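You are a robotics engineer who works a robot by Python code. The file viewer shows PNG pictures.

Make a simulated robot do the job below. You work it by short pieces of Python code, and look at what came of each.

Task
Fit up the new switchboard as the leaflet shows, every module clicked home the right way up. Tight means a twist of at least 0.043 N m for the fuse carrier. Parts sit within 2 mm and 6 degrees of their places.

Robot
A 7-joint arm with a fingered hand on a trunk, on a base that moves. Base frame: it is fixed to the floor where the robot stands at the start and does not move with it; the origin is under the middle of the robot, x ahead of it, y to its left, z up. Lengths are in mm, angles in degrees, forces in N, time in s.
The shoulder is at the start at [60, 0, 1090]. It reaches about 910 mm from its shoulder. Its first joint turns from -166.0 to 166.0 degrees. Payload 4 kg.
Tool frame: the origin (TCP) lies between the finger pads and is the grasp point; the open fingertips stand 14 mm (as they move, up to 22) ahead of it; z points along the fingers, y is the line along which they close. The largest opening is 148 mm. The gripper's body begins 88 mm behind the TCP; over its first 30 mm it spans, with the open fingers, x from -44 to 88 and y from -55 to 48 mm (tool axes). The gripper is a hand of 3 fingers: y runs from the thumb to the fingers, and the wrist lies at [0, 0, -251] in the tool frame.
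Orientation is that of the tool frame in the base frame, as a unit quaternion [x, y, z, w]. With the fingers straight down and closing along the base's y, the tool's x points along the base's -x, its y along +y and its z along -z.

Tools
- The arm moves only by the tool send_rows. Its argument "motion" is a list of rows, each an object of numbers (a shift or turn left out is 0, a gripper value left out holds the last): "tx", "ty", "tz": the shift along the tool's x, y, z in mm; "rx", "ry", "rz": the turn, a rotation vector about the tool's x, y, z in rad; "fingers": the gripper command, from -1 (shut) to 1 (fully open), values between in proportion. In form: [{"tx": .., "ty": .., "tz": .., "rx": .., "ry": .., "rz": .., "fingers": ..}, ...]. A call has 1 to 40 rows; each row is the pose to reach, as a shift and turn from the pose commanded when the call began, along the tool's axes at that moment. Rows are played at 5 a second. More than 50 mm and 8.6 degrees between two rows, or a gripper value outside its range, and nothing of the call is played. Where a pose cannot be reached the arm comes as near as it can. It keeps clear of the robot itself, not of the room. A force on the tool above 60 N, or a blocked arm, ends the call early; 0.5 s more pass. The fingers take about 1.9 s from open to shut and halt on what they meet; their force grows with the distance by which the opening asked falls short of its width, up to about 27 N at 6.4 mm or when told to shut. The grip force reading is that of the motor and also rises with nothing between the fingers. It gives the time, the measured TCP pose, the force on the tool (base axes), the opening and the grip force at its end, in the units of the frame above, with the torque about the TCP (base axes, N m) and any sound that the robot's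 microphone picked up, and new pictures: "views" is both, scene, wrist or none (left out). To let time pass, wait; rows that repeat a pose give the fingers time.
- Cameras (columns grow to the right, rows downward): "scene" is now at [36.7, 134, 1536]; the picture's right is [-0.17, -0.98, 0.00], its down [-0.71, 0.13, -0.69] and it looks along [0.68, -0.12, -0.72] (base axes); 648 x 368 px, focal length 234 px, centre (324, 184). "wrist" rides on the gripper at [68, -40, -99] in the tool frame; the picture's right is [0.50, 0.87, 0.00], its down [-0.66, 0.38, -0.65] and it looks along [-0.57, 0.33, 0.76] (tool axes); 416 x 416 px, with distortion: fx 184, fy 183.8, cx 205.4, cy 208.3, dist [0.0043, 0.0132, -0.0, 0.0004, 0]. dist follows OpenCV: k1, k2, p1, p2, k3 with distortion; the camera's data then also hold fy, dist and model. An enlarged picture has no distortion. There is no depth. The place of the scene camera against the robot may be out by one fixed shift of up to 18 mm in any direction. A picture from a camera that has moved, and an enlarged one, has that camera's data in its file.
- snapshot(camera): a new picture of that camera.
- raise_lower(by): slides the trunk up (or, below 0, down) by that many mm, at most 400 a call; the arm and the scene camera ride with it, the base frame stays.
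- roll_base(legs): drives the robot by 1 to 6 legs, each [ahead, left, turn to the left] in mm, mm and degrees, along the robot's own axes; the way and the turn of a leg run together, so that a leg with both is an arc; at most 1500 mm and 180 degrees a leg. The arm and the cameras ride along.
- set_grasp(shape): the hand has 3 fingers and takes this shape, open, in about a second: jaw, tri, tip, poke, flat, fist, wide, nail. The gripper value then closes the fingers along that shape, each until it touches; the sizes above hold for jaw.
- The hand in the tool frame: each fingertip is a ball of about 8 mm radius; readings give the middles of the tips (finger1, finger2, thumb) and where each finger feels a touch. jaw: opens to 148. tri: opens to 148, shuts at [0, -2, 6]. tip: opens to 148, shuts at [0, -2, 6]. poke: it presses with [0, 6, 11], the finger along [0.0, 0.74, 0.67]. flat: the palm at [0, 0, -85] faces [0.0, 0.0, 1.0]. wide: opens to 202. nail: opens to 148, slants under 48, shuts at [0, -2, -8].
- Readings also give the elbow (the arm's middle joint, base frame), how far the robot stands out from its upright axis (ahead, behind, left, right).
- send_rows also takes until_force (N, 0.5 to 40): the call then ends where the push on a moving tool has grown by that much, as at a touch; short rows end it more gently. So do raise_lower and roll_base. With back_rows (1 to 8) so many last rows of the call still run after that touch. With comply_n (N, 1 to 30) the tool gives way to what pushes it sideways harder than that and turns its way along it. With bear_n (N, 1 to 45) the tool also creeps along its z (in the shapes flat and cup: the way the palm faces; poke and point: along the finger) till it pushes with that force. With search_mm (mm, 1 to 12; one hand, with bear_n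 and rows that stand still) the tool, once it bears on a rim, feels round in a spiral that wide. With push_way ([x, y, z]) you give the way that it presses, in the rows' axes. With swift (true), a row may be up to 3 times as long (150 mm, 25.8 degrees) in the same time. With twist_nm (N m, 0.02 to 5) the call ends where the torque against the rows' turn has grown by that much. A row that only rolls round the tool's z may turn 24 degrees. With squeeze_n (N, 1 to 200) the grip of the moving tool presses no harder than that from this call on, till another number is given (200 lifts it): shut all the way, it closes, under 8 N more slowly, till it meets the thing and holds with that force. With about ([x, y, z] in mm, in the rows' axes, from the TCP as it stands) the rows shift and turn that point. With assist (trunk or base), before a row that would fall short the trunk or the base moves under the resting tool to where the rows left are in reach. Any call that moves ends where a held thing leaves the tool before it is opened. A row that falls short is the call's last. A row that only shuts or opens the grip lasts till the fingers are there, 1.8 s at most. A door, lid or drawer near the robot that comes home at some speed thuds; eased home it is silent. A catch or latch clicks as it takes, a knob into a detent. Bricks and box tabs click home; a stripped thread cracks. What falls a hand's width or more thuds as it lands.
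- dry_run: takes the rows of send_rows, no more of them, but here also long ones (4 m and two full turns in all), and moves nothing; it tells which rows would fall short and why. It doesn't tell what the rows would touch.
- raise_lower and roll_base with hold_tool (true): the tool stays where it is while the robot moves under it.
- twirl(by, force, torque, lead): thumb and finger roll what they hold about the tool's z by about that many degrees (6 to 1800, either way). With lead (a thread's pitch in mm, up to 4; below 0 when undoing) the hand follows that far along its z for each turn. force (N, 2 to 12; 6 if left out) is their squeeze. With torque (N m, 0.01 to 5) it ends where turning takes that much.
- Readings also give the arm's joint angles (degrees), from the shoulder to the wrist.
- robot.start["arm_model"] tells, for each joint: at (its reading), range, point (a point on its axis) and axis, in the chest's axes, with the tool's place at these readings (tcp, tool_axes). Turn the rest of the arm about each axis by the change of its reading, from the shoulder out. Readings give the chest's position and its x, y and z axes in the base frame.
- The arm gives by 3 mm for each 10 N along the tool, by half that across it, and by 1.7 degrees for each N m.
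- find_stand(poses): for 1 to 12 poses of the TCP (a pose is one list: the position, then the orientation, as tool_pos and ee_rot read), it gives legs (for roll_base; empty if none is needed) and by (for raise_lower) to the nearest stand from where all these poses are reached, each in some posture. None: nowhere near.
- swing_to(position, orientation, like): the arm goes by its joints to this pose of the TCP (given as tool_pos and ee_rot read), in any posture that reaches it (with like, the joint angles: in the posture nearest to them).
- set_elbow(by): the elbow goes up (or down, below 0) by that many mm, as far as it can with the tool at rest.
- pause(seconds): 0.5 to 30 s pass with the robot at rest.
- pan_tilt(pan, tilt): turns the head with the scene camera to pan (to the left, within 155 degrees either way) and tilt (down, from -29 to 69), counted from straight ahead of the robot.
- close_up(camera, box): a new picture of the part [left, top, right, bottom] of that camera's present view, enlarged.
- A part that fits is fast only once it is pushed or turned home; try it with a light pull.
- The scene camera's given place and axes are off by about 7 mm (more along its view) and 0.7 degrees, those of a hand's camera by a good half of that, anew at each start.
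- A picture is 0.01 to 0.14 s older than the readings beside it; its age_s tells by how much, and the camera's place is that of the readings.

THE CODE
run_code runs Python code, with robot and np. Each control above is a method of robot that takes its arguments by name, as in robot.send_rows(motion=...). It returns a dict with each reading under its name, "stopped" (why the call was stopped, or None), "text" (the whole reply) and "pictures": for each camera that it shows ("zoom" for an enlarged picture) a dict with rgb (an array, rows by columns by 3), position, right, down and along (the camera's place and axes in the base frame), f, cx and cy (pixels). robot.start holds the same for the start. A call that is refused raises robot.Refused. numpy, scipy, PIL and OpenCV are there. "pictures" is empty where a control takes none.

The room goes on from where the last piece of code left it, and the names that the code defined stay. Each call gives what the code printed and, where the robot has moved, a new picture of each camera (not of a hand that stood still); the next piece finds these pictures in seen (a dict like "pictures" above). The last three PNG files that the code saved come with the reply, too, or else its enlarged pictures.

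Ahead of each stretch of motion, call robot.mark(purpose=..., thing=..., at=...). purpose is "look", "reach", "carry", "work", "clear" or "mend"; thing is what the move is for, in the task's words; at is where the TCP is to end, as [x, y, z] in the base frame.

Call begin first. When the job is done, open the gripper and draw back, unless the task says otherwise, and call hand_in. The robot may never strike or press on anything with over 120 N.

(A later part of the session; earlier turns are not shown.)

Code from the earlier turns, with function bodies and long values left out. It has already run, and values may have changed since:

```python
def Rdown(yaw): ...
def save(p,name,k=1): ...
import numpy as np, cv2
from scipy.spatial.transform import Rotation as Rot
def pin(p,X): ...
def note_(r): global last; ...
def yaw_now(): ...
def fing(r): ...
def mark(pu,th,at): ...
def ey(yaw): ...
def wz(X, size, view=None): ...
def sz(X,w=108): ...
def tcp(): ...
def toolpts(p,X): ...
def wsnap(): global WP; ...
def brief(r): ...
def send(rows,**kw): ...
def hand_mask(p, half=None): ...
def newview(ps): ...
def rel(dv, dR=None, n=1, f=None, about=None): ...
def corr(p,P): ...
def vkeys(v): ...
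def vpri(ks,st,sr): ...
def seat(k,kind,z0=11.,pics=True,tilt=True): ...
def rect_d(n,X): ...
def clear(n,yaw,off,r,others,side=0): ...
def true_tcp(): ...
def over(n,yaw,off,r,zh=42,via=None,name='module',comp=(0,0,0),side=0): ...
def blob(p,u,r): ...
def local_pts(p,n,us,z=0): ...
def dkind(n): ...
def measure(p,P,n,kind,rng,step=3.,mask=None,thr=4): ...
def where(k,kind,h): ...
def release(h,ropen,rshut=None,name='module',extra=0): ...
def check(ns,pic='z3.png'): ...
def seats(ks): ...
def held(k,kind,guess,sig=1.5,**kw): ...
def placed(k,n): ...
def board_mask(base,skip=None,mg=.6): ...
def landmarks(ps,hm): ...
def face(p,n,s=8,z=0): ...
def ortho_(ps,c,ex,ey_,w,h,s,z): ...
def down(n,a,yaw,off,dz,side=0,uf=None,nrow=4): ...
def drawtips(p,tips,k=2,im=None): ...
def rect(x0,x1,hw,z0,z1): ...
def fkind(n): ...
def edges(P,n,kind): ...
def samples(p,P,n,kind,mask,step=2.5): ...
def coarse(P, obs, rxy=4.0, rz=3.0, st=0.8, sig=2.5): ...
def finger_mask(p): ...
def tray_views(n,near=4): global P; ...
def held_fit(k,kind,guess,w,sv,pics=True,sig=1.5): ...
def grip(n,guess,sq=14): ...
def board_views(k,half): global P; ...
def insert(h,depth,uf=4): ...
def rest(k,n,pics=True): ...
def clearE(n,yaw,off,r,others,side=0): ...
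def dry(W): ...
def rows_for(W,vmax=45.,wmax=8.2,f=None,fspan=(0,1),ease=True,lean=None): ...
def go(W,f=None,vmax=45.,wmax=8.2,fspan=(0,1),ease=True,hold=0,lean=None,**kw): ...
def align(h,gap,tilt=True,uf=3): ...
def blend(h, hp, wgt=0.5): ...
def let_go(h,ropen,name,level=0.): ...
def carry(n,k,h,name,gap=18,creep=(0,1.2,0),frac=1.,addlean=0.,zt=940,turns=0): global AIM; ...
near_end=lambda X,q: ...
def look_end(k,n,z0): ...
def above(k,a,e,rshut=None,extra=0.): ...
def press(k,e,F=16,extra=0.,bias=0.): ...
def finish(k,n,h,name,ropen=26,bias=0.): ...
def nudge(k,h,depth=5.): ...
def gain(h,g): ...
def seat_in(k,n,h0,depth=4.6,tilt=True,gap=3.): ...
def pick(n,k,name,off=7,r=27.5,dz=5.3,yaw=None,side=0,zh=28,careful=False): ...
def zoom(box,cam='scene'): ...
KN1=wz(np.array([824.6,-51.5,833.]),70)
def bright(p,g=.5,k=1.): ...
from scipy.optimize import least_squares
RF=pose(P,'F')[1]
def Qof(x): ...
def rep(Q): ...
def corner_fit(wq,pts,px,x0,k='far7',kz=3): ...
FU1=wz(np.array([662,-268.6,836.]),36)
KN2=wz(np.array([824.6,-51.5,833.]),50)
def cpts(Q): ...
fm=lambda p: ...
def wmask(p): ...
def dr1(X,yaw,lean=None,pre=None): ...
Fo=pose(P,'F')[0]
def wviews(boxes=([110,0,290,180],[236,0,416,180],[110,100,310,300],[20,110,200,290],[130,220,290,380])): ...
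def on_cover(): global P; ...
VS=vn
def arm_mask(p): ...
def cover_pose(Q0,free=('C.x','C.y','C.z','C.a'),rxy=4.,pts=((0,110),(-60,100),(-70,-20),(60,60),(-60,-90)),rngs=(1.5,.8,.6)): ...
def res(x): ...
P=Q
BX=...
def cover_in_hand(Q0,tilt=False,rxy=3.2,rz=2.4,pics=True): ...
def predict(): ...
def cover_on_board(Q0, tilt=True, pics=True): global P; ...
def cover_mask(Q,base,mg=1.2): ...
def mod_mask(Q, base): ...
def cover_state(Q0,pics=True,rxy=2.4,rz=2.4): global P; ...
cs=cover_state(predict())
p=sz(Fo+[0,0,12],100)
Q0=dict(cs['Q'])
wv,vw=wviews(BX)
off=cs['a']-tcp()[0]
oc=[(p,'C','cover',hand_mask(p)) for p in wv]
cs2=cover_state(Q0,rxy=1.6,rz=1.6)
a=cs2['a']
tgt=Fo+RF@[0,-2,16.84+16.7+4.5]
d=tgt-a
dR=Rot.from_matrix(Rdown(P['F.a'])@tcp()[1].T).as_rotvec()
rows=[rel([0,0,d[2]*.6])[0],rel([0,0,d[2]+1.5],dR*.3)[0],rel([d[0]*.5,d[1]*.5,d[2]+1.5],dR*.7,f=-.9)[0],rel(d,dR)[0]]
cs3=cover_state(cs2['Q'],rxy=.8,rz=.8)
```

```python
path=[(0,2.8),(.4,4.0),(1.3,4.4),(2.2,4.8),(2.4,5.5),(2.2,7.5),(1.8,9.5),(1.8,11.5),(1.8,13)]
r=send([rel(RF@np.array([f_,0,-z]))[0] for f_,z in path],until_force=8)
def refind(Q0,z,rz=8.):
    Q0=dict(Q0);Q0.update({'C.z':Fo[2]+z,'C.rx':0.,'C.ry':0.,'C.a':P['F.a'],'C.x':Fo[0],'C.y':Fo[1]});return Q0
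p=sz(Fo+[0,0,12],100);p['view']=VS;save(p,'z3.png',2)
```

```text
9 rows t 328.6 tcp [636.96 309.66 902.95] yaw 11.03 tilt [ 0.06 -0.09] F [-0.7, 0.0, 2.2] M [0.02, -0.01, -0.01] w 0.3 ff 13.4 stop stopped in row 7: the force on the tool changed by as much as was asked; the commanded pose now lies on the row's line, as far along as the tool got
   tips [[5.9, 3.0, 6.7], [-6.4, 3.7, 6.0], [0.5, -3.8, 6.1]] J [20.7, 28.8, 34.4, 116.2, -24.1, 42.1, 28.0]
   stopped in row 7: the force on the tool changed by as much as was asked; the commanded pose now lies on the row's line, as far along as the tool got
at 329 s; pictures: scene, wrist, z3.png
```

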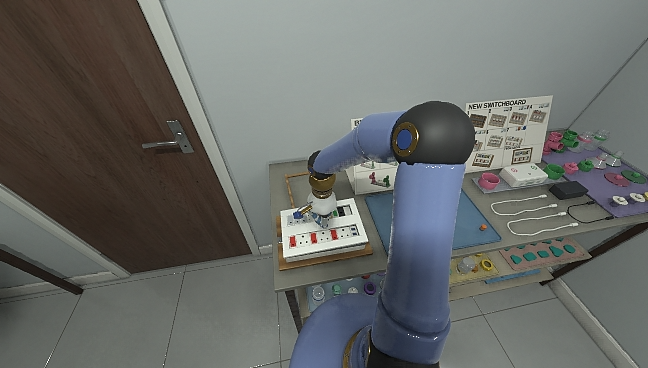

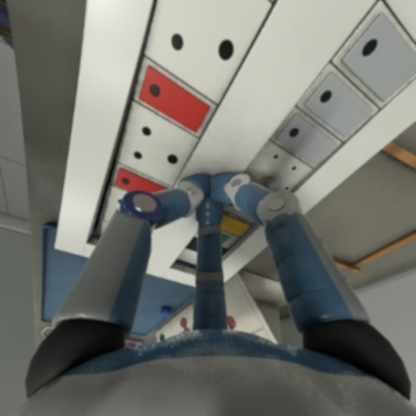

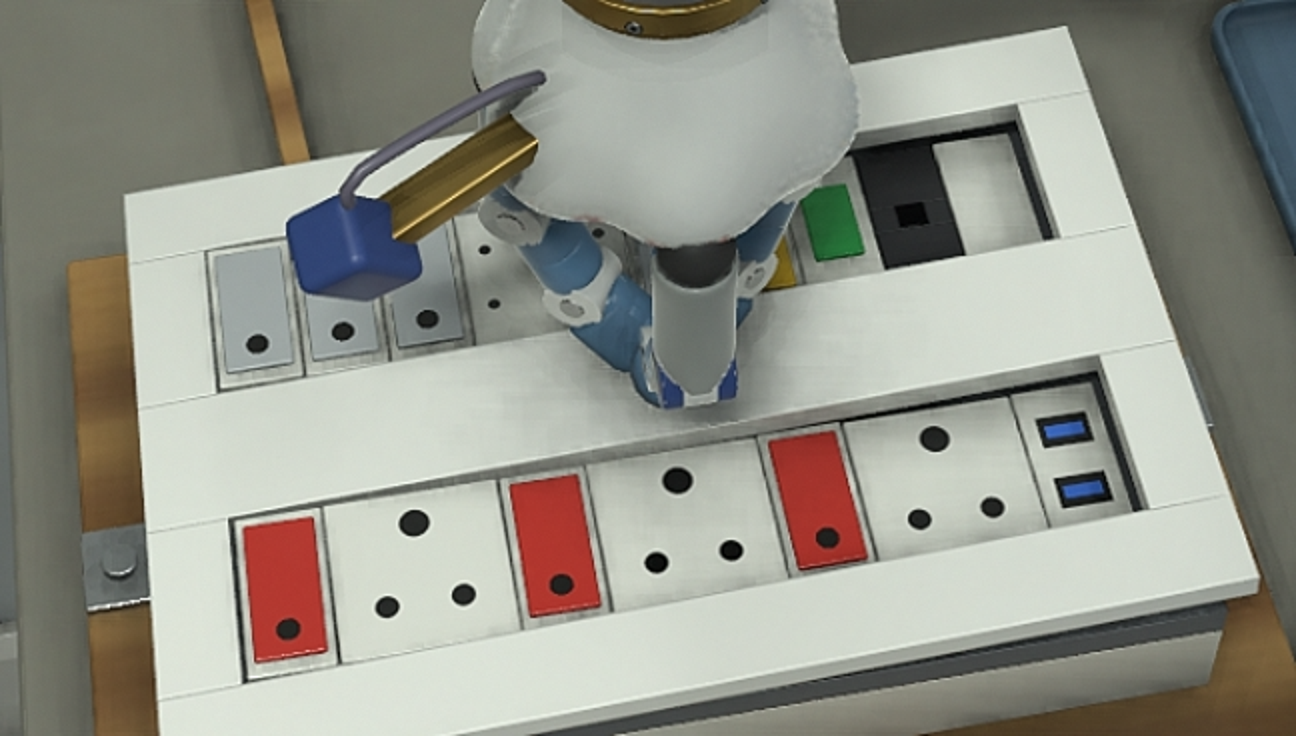

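```python
r=send([rel(RF@np.array([f_,0,0]))[0] for f_ in(0,0,1,2,3,4,4,4)],bear_n=5)
p=sz(Fo+[0,0,12],100);p['view']=VS;save(p,'z3.png',2)
```

```text
8 rows t 330.5 tcp [641.37 310.9  895.49] yaw 10.94 tilt [-0.06 -0.14] F [0.5, 0.3, 0.6] M [-0.02, 0.03, 0.01] w 0.3 ff 13.9 stop None
   tips [[5.9, 3.0, 6.7], [-6.4, 3.7, 6.0], [0.5, -3.8, 6.1]] J [20.0, 30.2, 33.5, 115.3, -25.0, 41.7, 28.4]
   mean force: [-0.11, 0.36, -0.2]
at 330 s; pictures: scene, wrist, z3.png
```

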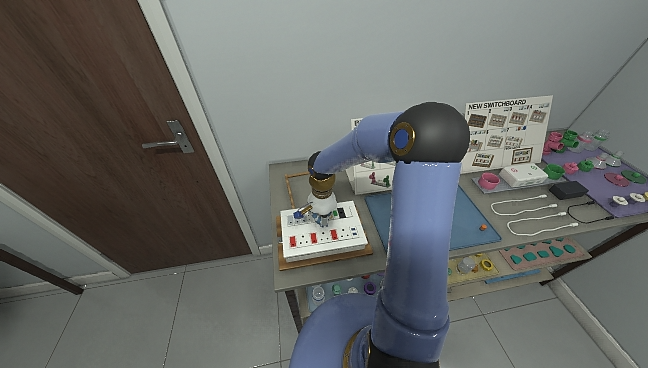

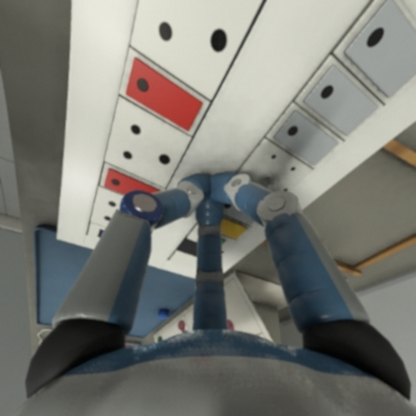

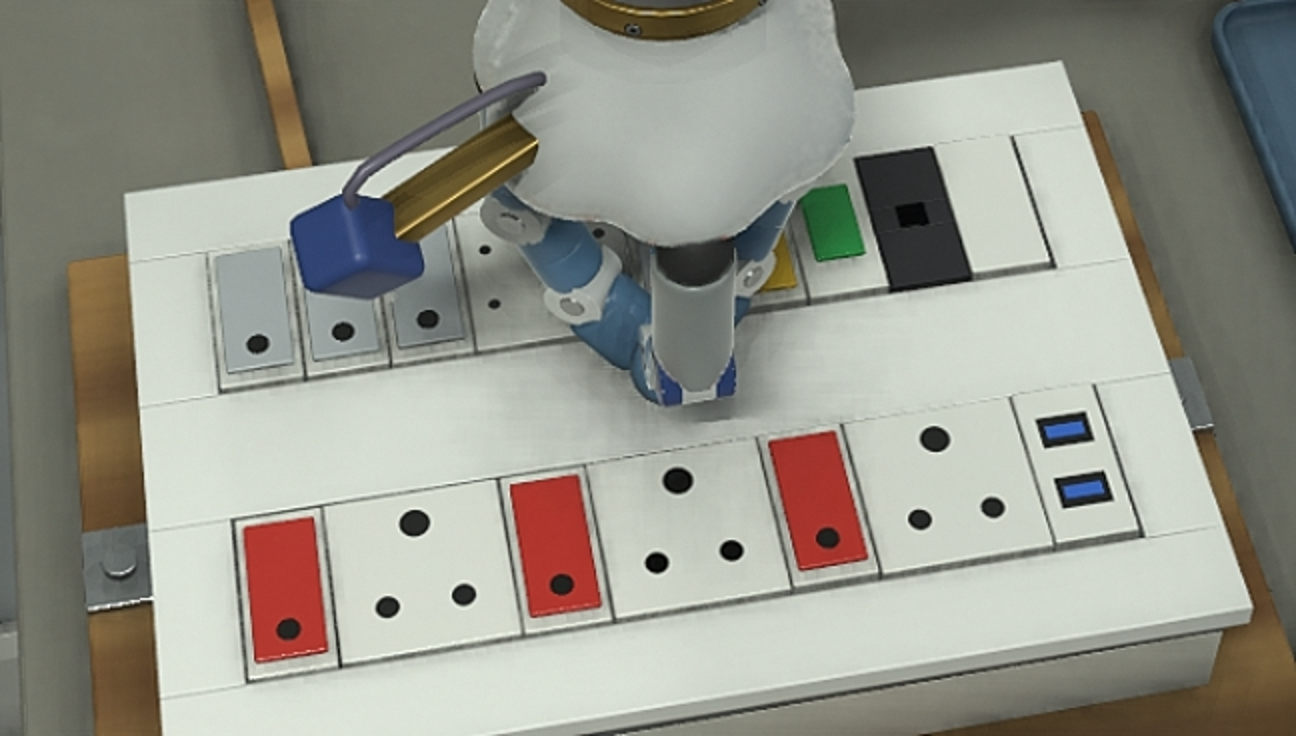

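```python
cs4=cover_state(refind(cs3['Q'],9.),rxy=.8,rz=1.6);print('tcp - board',RF.T@(cs4['a']-Fo))
```

```text
n 1262 median |r| mm 0.097 share<0.4 0.93
offsets [0.06 0.21 0.95] [-1.28 -0.2   0.75]
cover top - board (up,left,z) [ 0.14 -0.39  8.08] yaw -0.31 tilt [0.05 0.11] in hand [ 2.55 -6.62 19.67]
tcp - board [ 6.78 -2.92 27.75]
at 330 s; pictures: z1.png, z2.png
```

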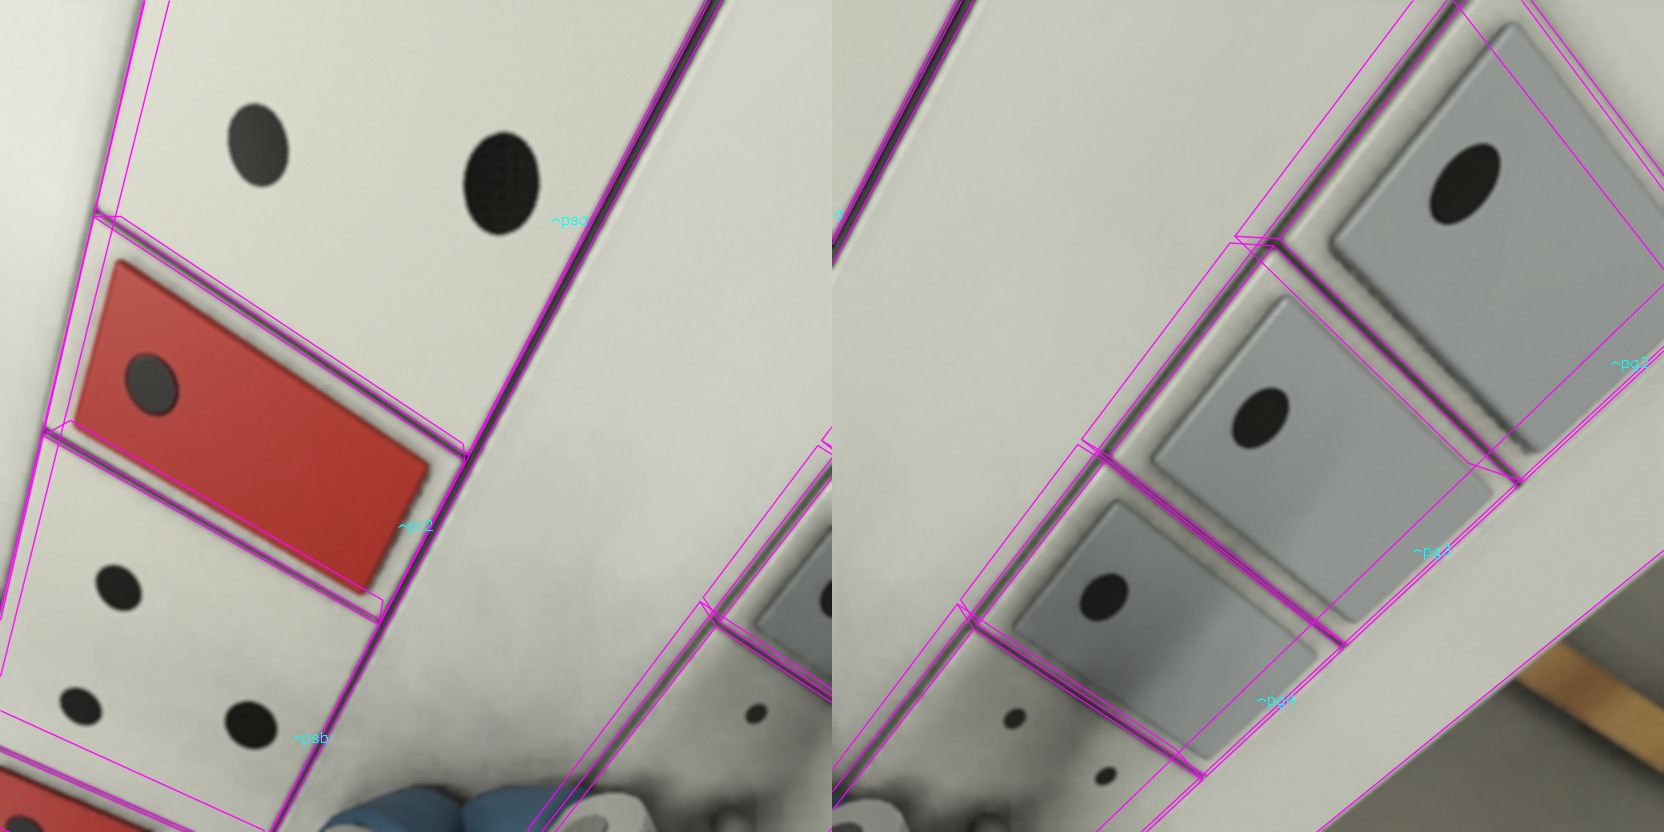

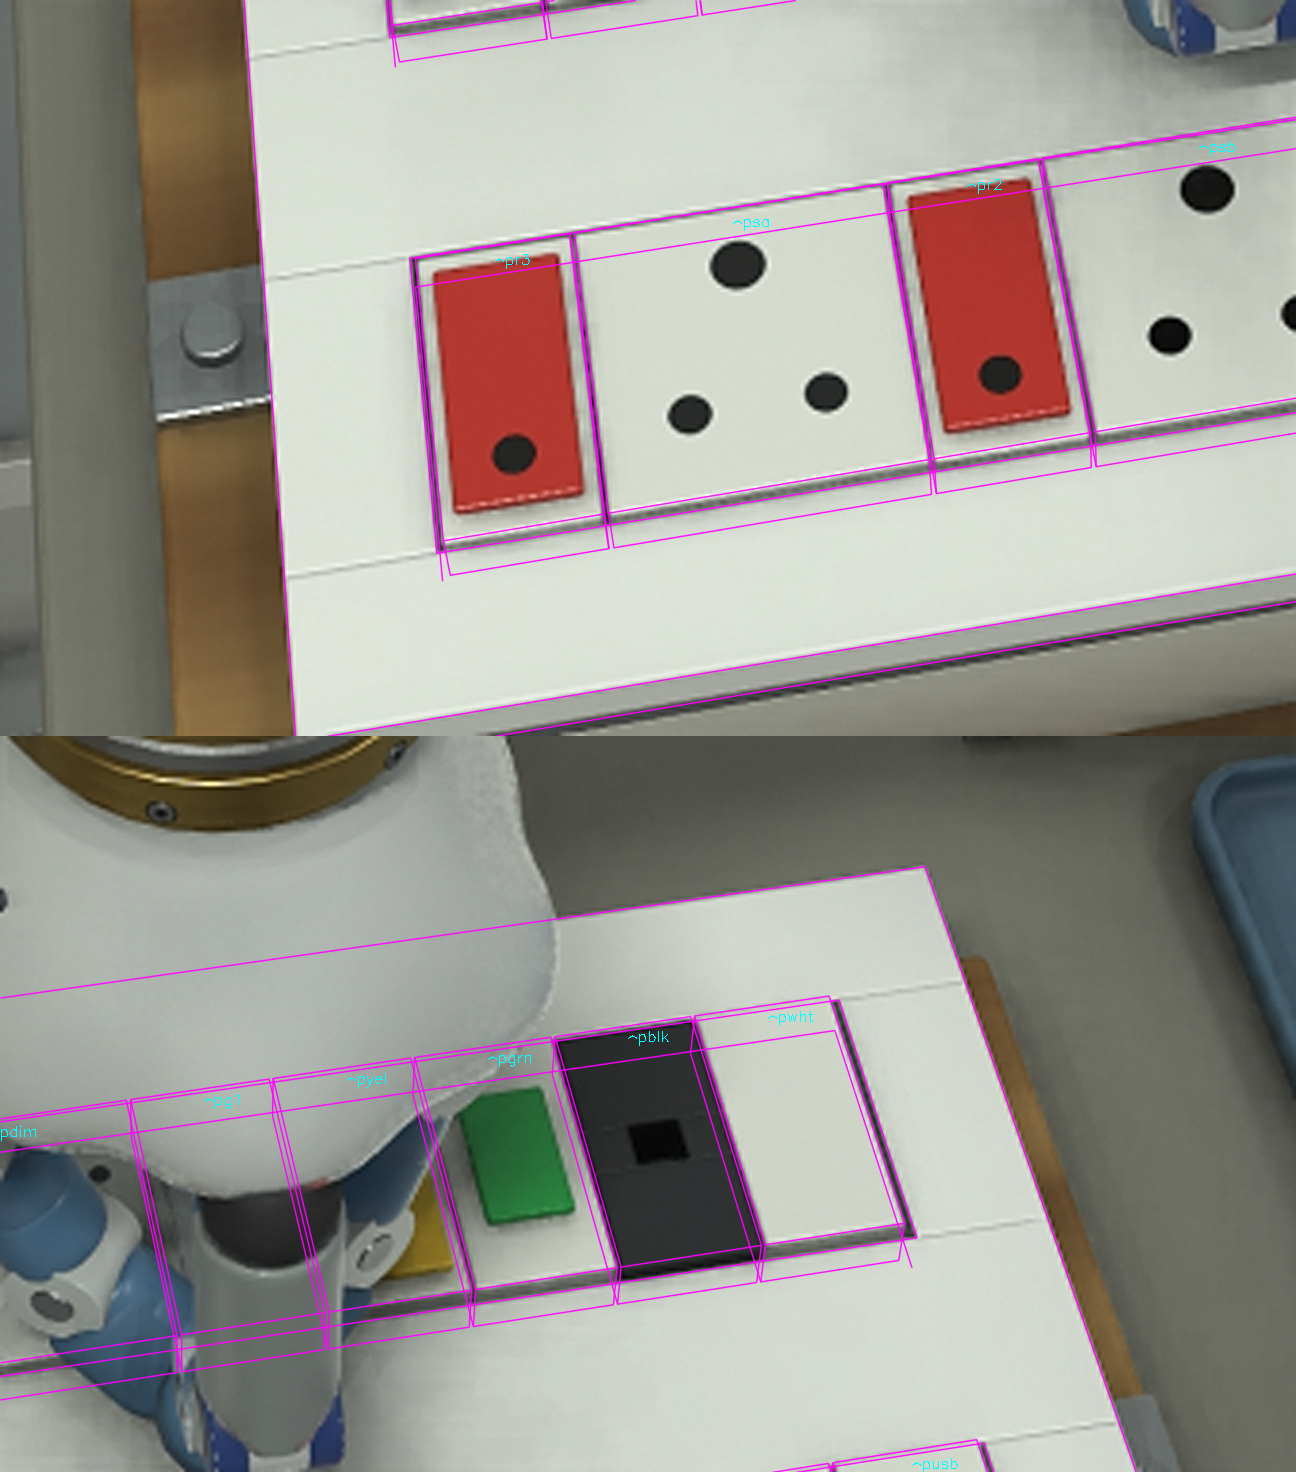

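```python
mark('work','cover plate',Fo+[0,0,24.5])
lat=RF@np.array([-5.8,2.5,0])
rows=[rel(lat)[0]]+[rel(lat+[0,0,-z])[0] for z in(2.5,5,7,9,11,13,15,17)]
r=send(rows,until_force=22)
cs5=cover_state(cs4['Q'],rxy=.8,rz=.8,pics=False);print('tcp - board',RF.T@(cs5['a']-Fo))
p=sz(Fo+[0,0,12],100);p['view']=VS;save(p,'z3.png',2)
```

```text
9 rows t 332.4 tcp [636.05 312.48 893.92] yaw 11.01 tilt [-0.11 -0.01] F [0.8, 0.4, 3.7] M [-0.01, -0.02, -0.03] w 0.3 ff 13.5 stop stopped in row 7: the force on the tool changed by as much as was asked; the commanded pose now lies on the row's line, as far along as the tool got
   tips [[5.9, 3.0, 6.7], [-6.4, 3.7, 6.0], [0.5, -3.8, 6.1]] J [19.5, 29.8, 33.3, 116.4, -24.8, 40.8, 28.9]
   heard: snap
   stopped in row 7: the force on the tool changed by as much as was asked; the commanded pose now lies on the row's line, as far along as the tool got
n 1320 median |r| mm 0.078 share<0.4 0.94
offsets [-0.06  0.83  0.73] [-1.11 -0.24  0.83]
cover top - board (up,left,z) [ 0.01 -0.1   8.35] yaw -0.26 tilt [0.06 0.03] in hand [-0.39 -1.83 17.6 ]
tcp - board [ 1.87  0.28 25.94]
at 332 s; pictures: scene, wrist, z3.png
```

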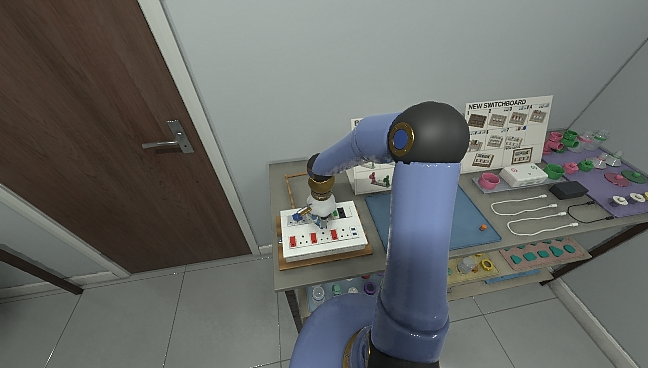

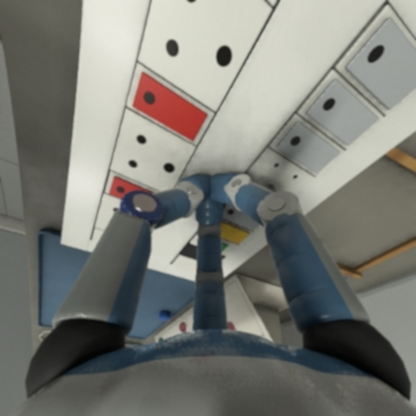

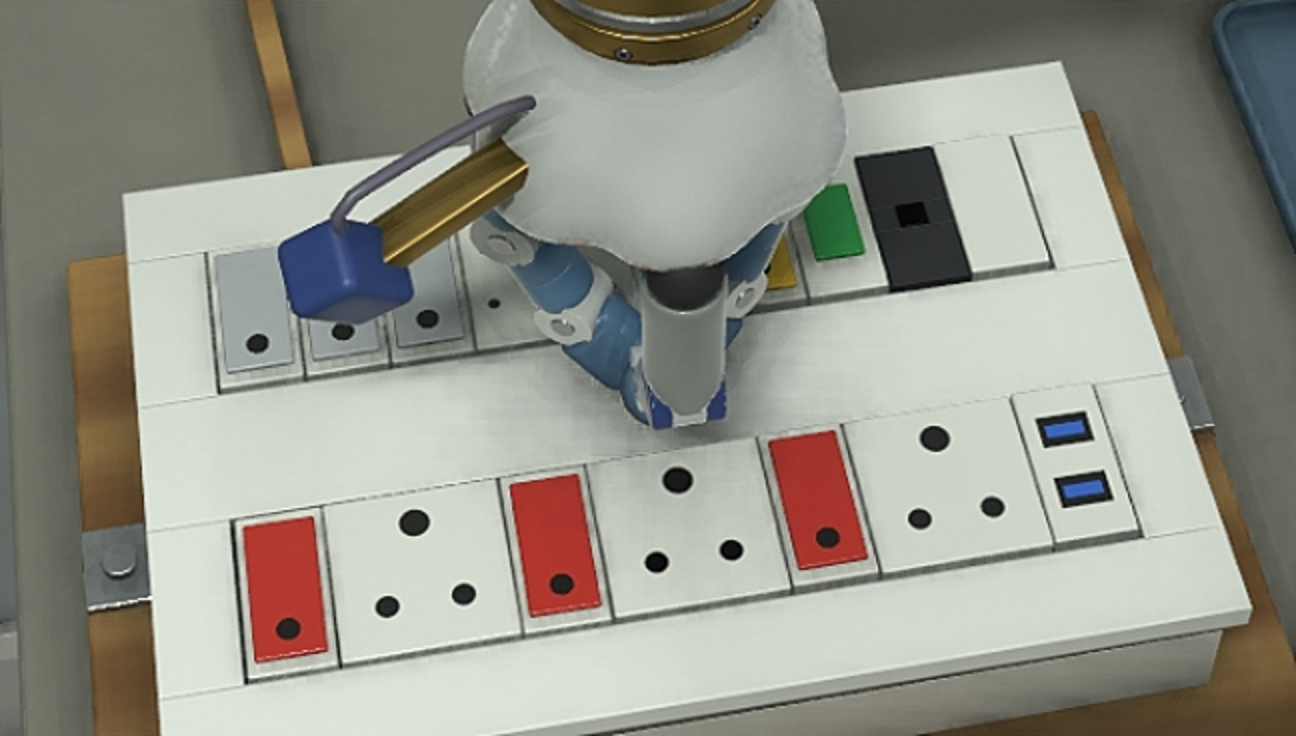

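```python
for k in('C.x','C.y','C.z','C.a','C.rx','C.ry'): P[k]=cs5['Q'][k]
KS=sz(np.array([824.6,-51.5,833.]),24);KS['view']=VS;FS=sz(np.array([662,-268.6,836.]),24);FS['view']=VS
save(np.vstack([KS['rgb'],FS['rgb']]),'z1.png',2)
print({k:P[k] for k in P if k.startswith(('kn','fu'))})
for p in(KN1,KN2,FU1): print(p['cam'],p.get('view'),p['f'],p['position'])
save(bright(KN1,.7,1.2),'z2.png',3)
```

```text
{}
wr None 1105.1 [776.6  -9.8 959.1]
wr None 1541.1 [590.7 -12.9 959.9]
wr None 2129.7 [590.7 -12.9 959.9]
at 332 s; pictures: z1.png, z2.png
```

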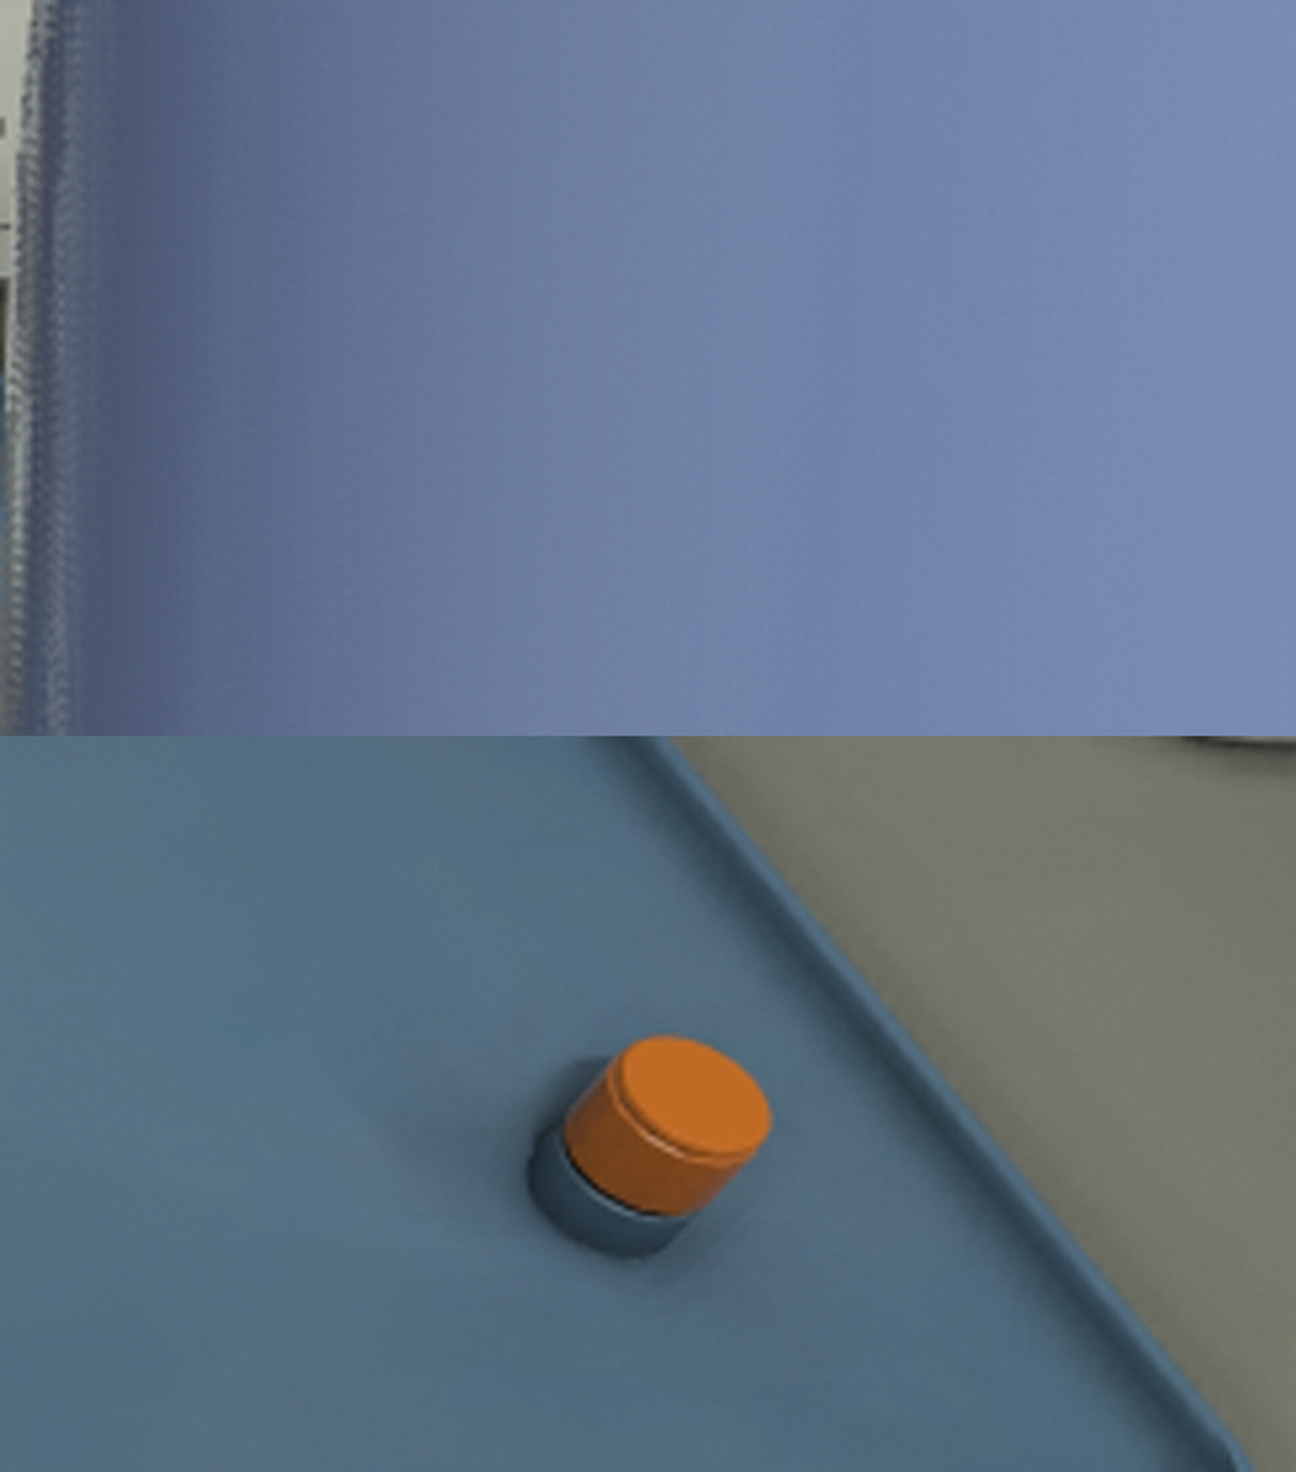

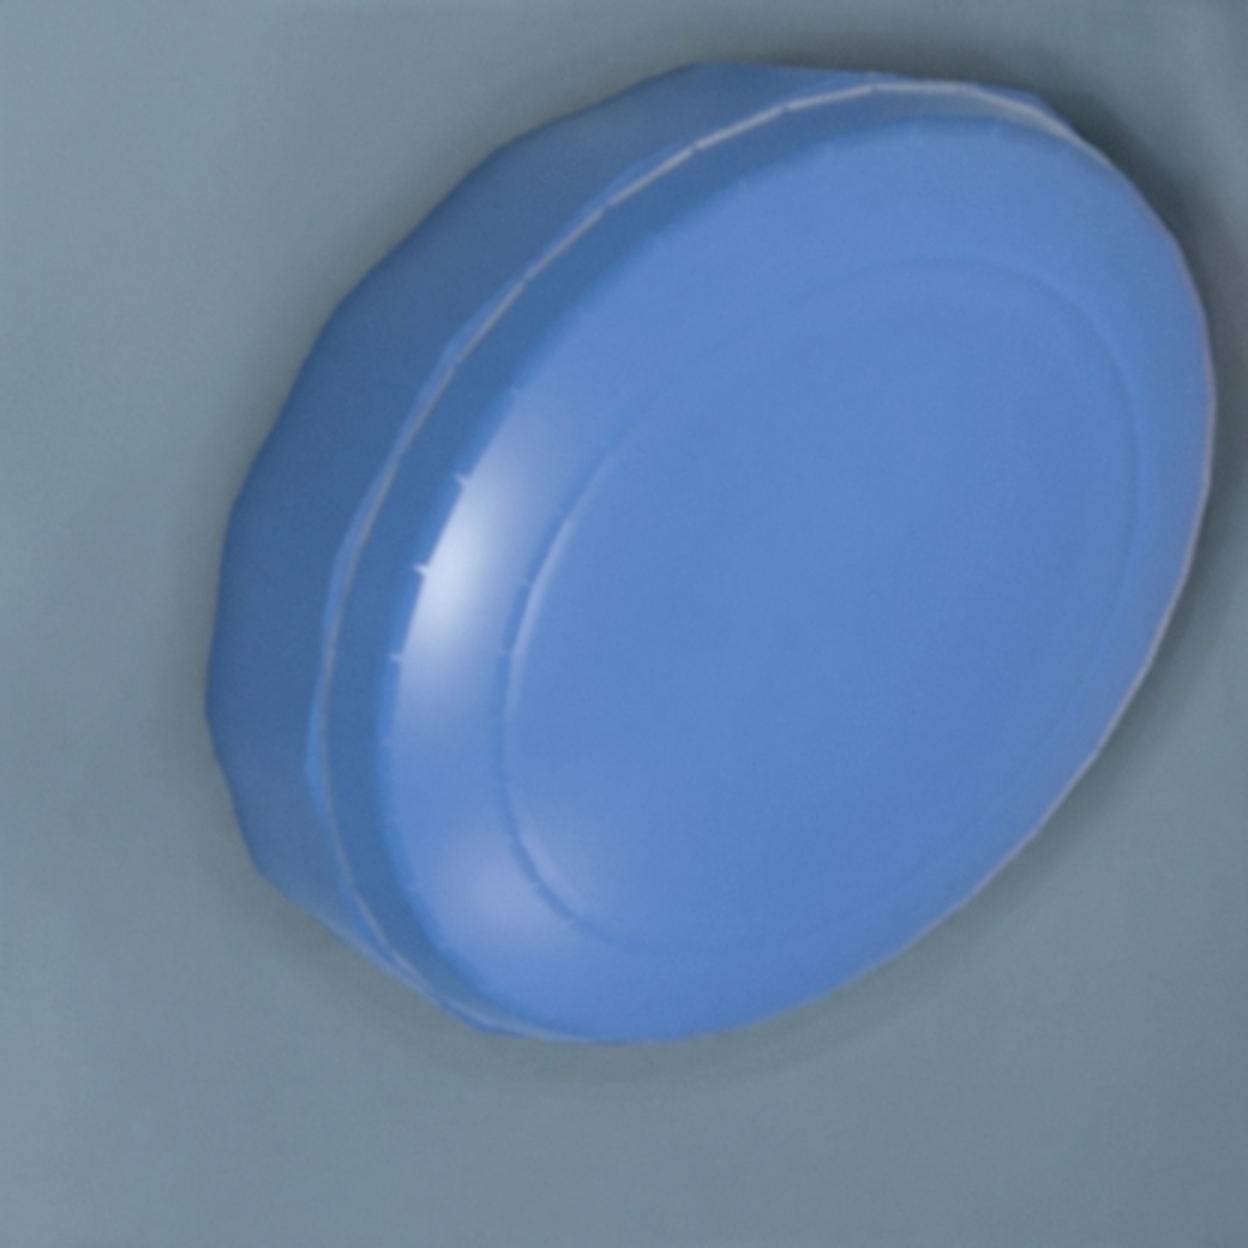

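```python
def rays(p,px,kz):
    q=corr(p,P);uv=(np.array(px,float)+.5)/kz-.5
    d=np.array(q['along'])+np.outer((uv[:,0]-q['cx'])/q['f'],q['right'])+np.outer((uv[:,1]-q['cy'])/q['f'],q['down'])
    return np.array(q['position']),d/np.linalg.norm(d,axis=1)[:,None]
def circ_res(o,d,c,r,n=np.array([0,0,1.])):
    X=o+d*(((c-o)@n)/(d@n))[:,None];v=X-c;L=np.linalg.norm(v,axis=1);u=v/L[:,None]
    return (L-r)*np.linalg.norm(np.cross(d,np.cross(n,u)),axis=1)**-1*abs(d@n)
k1=dict(top=[(918,118),(830,152),(745,187),(657,242),(515,392),(422,570),(388,743),(412,888),(500,1005),(640,1043),(830,992),(1030,840),(1160,640),(1213,420),(1175,240),(1068,148)],
 mid=[(875,88),(787,106),(695,150),(607,207),(527,283),(456,367),(400,457),(330,652),(335,830),(385,950)],bot=[(695,63),(520,140),(350,292),(232,510),(205,700),(252,862)])
k2=dict(top=[(1130,490),(1200,415),(1300,360),(1420,320),(1530,320),(1578,375),(1520,460),(1380,535),(1240,560),(1150,540)],mid=[(1092,460),(1130,385),(1220,325),(1320,285),(1420,268),(1520,285)],bot=[(986,320),(1030,255),(1110,195),(1220,152),(1310,139),(1390,150)])
k2={k:[(x-832,y) for x,y in v] for k,v in k2.items()}
def res(x):
    cx,cy,zt,zm,zb,rt,rm,rb=x[:8];out=[x[8:11]*.15,[(zb-825.6)*.3]]
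    for p,ob,kz,off in((KN1,k1,3,np.zeros(3)),(KN2,k2,2,x[8:11])):
        for k,z,r in(('top',zt,rt),('mid',zm,rm),('bot',zb,rb)):
            o,d=rays(p,ob[k],kz);out.append(circ_res(o+off,d,np.array([cx,cy,z]),r))
    return np.concatenate(out)
sol=least_squares(res,[824.6,-51.5,837,834,825.6,11,11,11,0,0,0],loss='soft_l1',f_scale=.3);KNx=sol.x;print('knob x y ztop zmid zbot rt rm rb',np.round(sol.x,2),np.abs(sol.fun).mean())
f1=dict(top=[(273,528),(310,500),(400,488),(490,510),(538,552),(500,592),(420,606),(330,586)],hb=[(325,312),(380,285),(440,280),(510,298),(575,340)],ht=[(335,285),(380,262),(440,255),(520,275),(580,315)],bot=[(355,180),(400,148),(460,139),(540,157),(603,205)])
f2=dict(top=[(622,1075),(640,1045),(680,1036),(730,1055),(765,1095),(772,1125),(750,1152),(700,1152),(650,1125)],hb=[(566,1130),(580,1170),(620,1200),(670,1215)],bot=[(528,1170),(545,1215),(590,1248),(635,1258),(665,1245)])
f2={k:[(x,y-736) for x,y in v] for k,v in f2.items()}
def res(x):
    cx,cy,zt,zh,zk,zb,rt,rh,rk=x[:9];out=[x[9:12]*.15,[(zb-825.6)*.3]]
    for p,ob,kz,off in((FU1,f1,2,x[9:12]),(FS,f2,2,np.zeros(3))):
        for k,z,r in(('top',zt,rt),('hb',zh,rh),('ht',zk,rk),('bot',zb,rk)):
            if k in ob:
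                o,d=rays(p,ob[k],kz);out.append(circ_res(o+off,d,np.array([cx,cy,z]),r))
    return np.concatenate(out)
sol=least_squares(res,[662,-268.6,843.4,833,832,825.6,7,7.5,7.7,0,0,0],loss='soft_l1',f_scale=.3);FUx=sol.x;print('fuse x y ztop zheadbottom zholder zbot rt rh rk',np.round(sol.x,2),np.abs(sol.fun).mean())
```

```text
knob x y ztop zmid zbot rt rm rb [823.37 -51.99 838.88 835.49 825.04  11.7   12.36  12.69   2.62  -0.99   0.88] 0.0875258983054278
fuse x y ztop zheadbottom zholder zbot rt rh rk [ 660.05 -266.8   846.82  834.53  832.88  825.45    7.68    7.78    7.63   -0.4    -0.97    1.12] 0.10596706579638177
at 332 s; pictures: none, as the robot has not moved
```

```python
from scipy.ndimage import gaussian_filter,map_coordinates
def cyl_pts(c,n,circs,q,N=72):
    e1=np.cross(n,[0,1.,0]);e1/=np.linalg.norm(e1);e2=np.cross(n,e1);out=[]
    for ci,(r,dz,kind) in enumerate(circs):
        for t in np.linspace(0,2*np.pi,N,endpoint=False):
            u=np.cos(t)*e1+np.sin(t)*e2;X=c+n*dz+r*u;v=q['position']-X;v/=np.linalg.norm(v);f=(u@v)/max(1e-6,np.sqrt(1-(v@n)**2))
            if kind=='top' or (kind=='near' and f>.25) or (kind=='far' and f<-.15): out.append((ci,t,X,-np.sin(t)*e1+np.cos(t)*e2))
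    return out
def cyl_measure(p,Q,c,n,circs,mask,rng,thr=2.5):
    q=corr(p,Q);g=p.setdefault('_s',gaussian_filter(p['rgb'].astype(float),(1.2,1.2,0)));M=[]
    for ci,t,X,T in cyl_pts(c,n,circs,q):
        if mask and not mask(X,q): continue
        uv,dp=pin(q,np.array([X,X+T*.1]));tt=uv[1]-uv[0];tt/=np.linalg.norm(tt);nn=np.array([tt[1],-tt[0]]);sc=q['f']/dp[0]
        R_=max(2.5,rng*sc);ss=np.arange(-R_-1,R_+1.01,.5);pp=uv[0]+ss[:,None]*nn
        if pp.min()<2 or pp[:,0].max()>g.shape[1]-3 or pp[:,1].max()>g.shape[0]-3: continue
        pr=np.stack([map_coordinates(g[...,k],[pp[:,1],pp[:,0]],order=1) for k in range(3)],1);gr=np.linalg.norm(pr[2:]-pr[:-2],axis=1);i=int(np.argmax(gr))
        if gr[i]<thr*.4 or i in(0,len(gr)-1): continue
        den=gr[i-1]-2*gr[i]+gr[i+1];s_=ss[i+1]+(.25*(gr[i-1]-gr[i+1])/den if den<0 else 0)
        M.append((ci,t,uv[0]+s_*nn,nn,sc))
    return M
def cyl_res(p,Q,c,n,circs,M):
    if not M: return np.zeros(0)
    q=corr(p,Q);e1=np.cross(n,[0,1.,0]);e1/=np.linalg.norm(e1);e2=np.cross(n,e1)
    X=np.array([c+n*circs[m[0]][1]+circs[m[0]][0]*(np.cos(m[1])*e1+np.sin(m[1])*e2) for m in M]);uv=pin(q,X)[0]
    return np.array([(u-m[2])@m[3]/m[4] for u,m in zip(uv,M)])
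def cyl_fit(obs,c0,n0=np.array([0,0,1.]),sig=(3,3,3),stilt=1e-3,rngs=(2,1,.5,.35),Q=None):
    Q=Q or P;x=np.r_[c0,n0[:2]/n0[2]];x0=x.copy();nv=lambda x:np.r_[x[3:5],1]/np.linalg.norm(np.r_[x[3:5],1]);sg=np.r_[sig,[np.radians(stilt)]*2]
    for rg in rngs:
        Ms=[cyl_measure(p,Q,x[:3],nv(x),ci,m,rg) for p,ci,m in obs]
        f=lambda x:np.concatenate([cyl_res(p,Q,x[:3],nv(x),ci,M)/.15 for (p,ci,m),M in zip(obs,Ms)]+[(x-x0)/sg*2])
        s_=least_squares(f,x,loss='soft_l1',x_scale=[1,1,1,.02,.02]);x=s_.x
    print('edge points',[len(M) for M in Ms],'median %.2f mm'%(np.median(abs(s_.fun[:-5]))*.15));return x[:3],nv(x)
def cyl_draw(p,objs,k=2,Q=None):
    import cv2
    q=corr(p,Q or P);im=cv2.resize(p['rgb'],None,fx=k,fy=k,interpolation=cv2.INTER_CUBIC)
    for c,n,circs in objs:
        for ci,t,X,T in cyl_pts(c,n,circs,q,90):
            u=(pin(q,X[None])[0][0]+.5)*k-.5;cv2.circle(im,(int(round(u[0])),int(round(u[1]))),1,(255,0,255) if ci==0 else (0,255,0),-1)
    return im
KC=[(11.7,0.,'top'),(12.6,-13.85,'near')];ZZ=np.array([0,0,1.]);kn=np.array([823.4,-52.,839.2])
GK=np.array([kn[0],kn[1],843.3]);mark('reach','dimmer knob',GK)
p0=tcp()[0];y0=yaw_now();u=GK-p0;u[2]=0;u/=np.linalg.norm(u)
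r=go([[p0[0],p0[1],p0[2]+18,y0],[*(p0+u*45)[:2],925,y0],[*(GK-u*45)[:2],897,y0],[GK[0],GK[1],GK[2]+24,y0]],f=fing(26),fspan=(.1,.9))
def knob_look():
    w=wz(kn-[0,0,5],80);w['tcp']=tcp();w['tips']=last['fingertips']
    c,n=cyl_fit([(w,KC,finger_mask(w))],kn,sig=(3,3,.8),rngs=(3,1.5,.8,.4))
    print('knob top in hand',tcp()[1].T@(c-tcp()[0]),'vs model',c-kn)
    save(np.hstack([cyl_draw(w,[(c,n,KC)]),cyl_draw(wz(kn,200),[(c,n,KC)])]),'z1.png');return c
c=knob_look()
```

```text
11 rows t 335.1 tcp [822.64 -52.1  864.1 ] yaw 11.04 tilt [-0.02  0.27] F [-0.7, 0.6, -0.5] M [-0.02, 0.03, 0.03] w 36.3 ff 0.0 stop None
   tips [[22.5, 13.1, 6.5], [-22.7, 12.9, 6.2], [-0.1, -26.2, 5.8]] J [44.5, 63.0, 26.0, 55.4, -24.9, 66.4, -22.1]
edge points [96] median 0.08 mm
knob top in hand [-0.49  0.28 25.47] vs model [-0.4  -0.4  -0.57]
at 335 s; pictures: scene, wrist, z1.png
```

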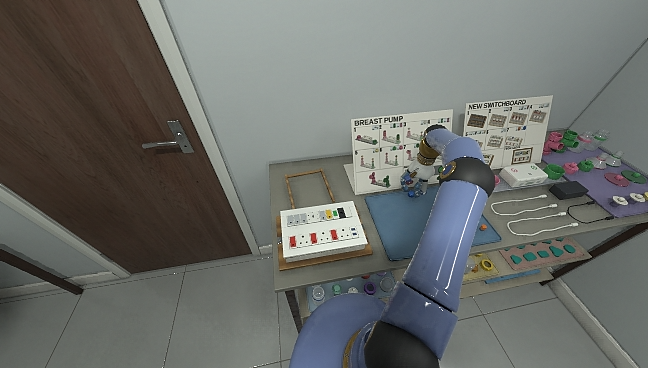

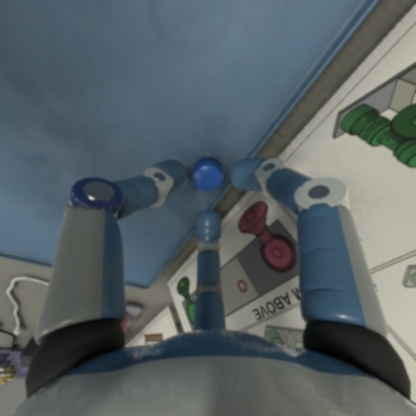

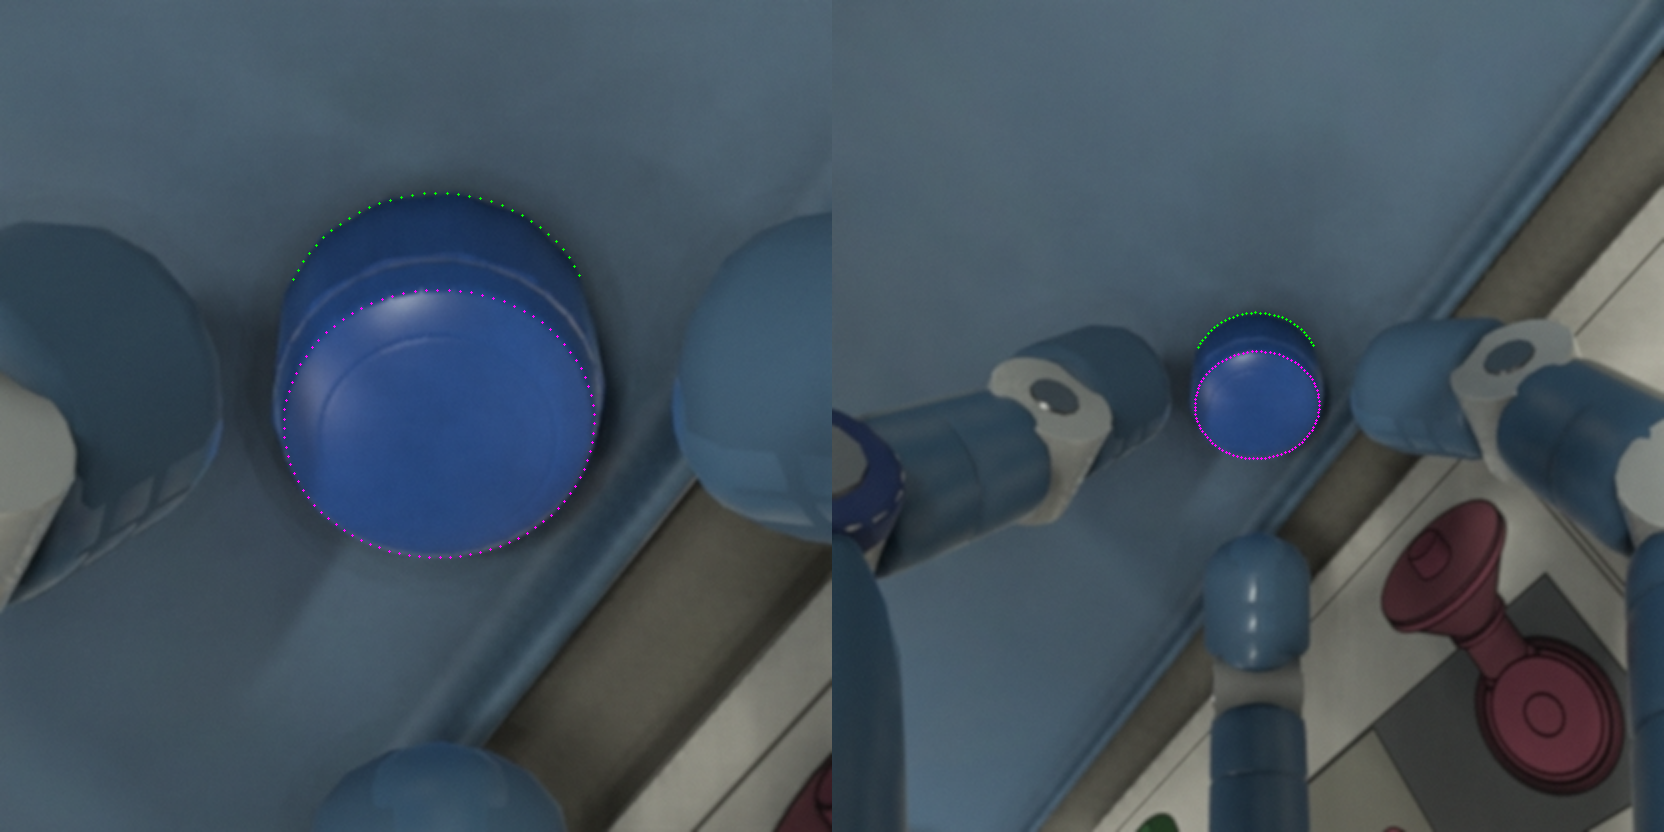

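```python
w=wz(kn,200)
for px,z in(((452,478),825.6),((478,485),830.)):
    o,d=rays(w,[px],2);X=o+d[0]*(z-o[2])/d[0][2];print('rim, mm beyond knob centre',(X-c)@ey(11.1))
d=c+[0,0,4.3]-tcp()[0];d[:2]*=.7
r=send([rel([d[0],d[1],d[2]*v])[0] for v in(.3,.6,.85,1)],until_force=2.5)
c=knob_look()
```

```text
rim, mm beyond knob centre 18.426598982534717
rim, mm beyond knob centre 22.45401034486385
4 rows t 336.4 tcp [822.23 -51.46 845.99] yaw 11.05 tilt [0.15 0.23] F [0.6, 0.2, 0.1] M [-0.03, 0.01, 0.01] w 36.3 ff 0.0 stop None
   tips [[22.5, 13.1, 6.5], [-22.7, 12.9, 6.2], [-0.1, -26.2, 5.8]] J [45.0, 64.9, 27.4, 55.5, -27.2, 65.0, -21.0]
edge points [95] median 0.07 mm
knob top in hand [-0.3  -0.55  6.98] vs model [-1.63  0.17 -0.2 ]
at 336 s; pictures: scene, wrist, z1.png
```

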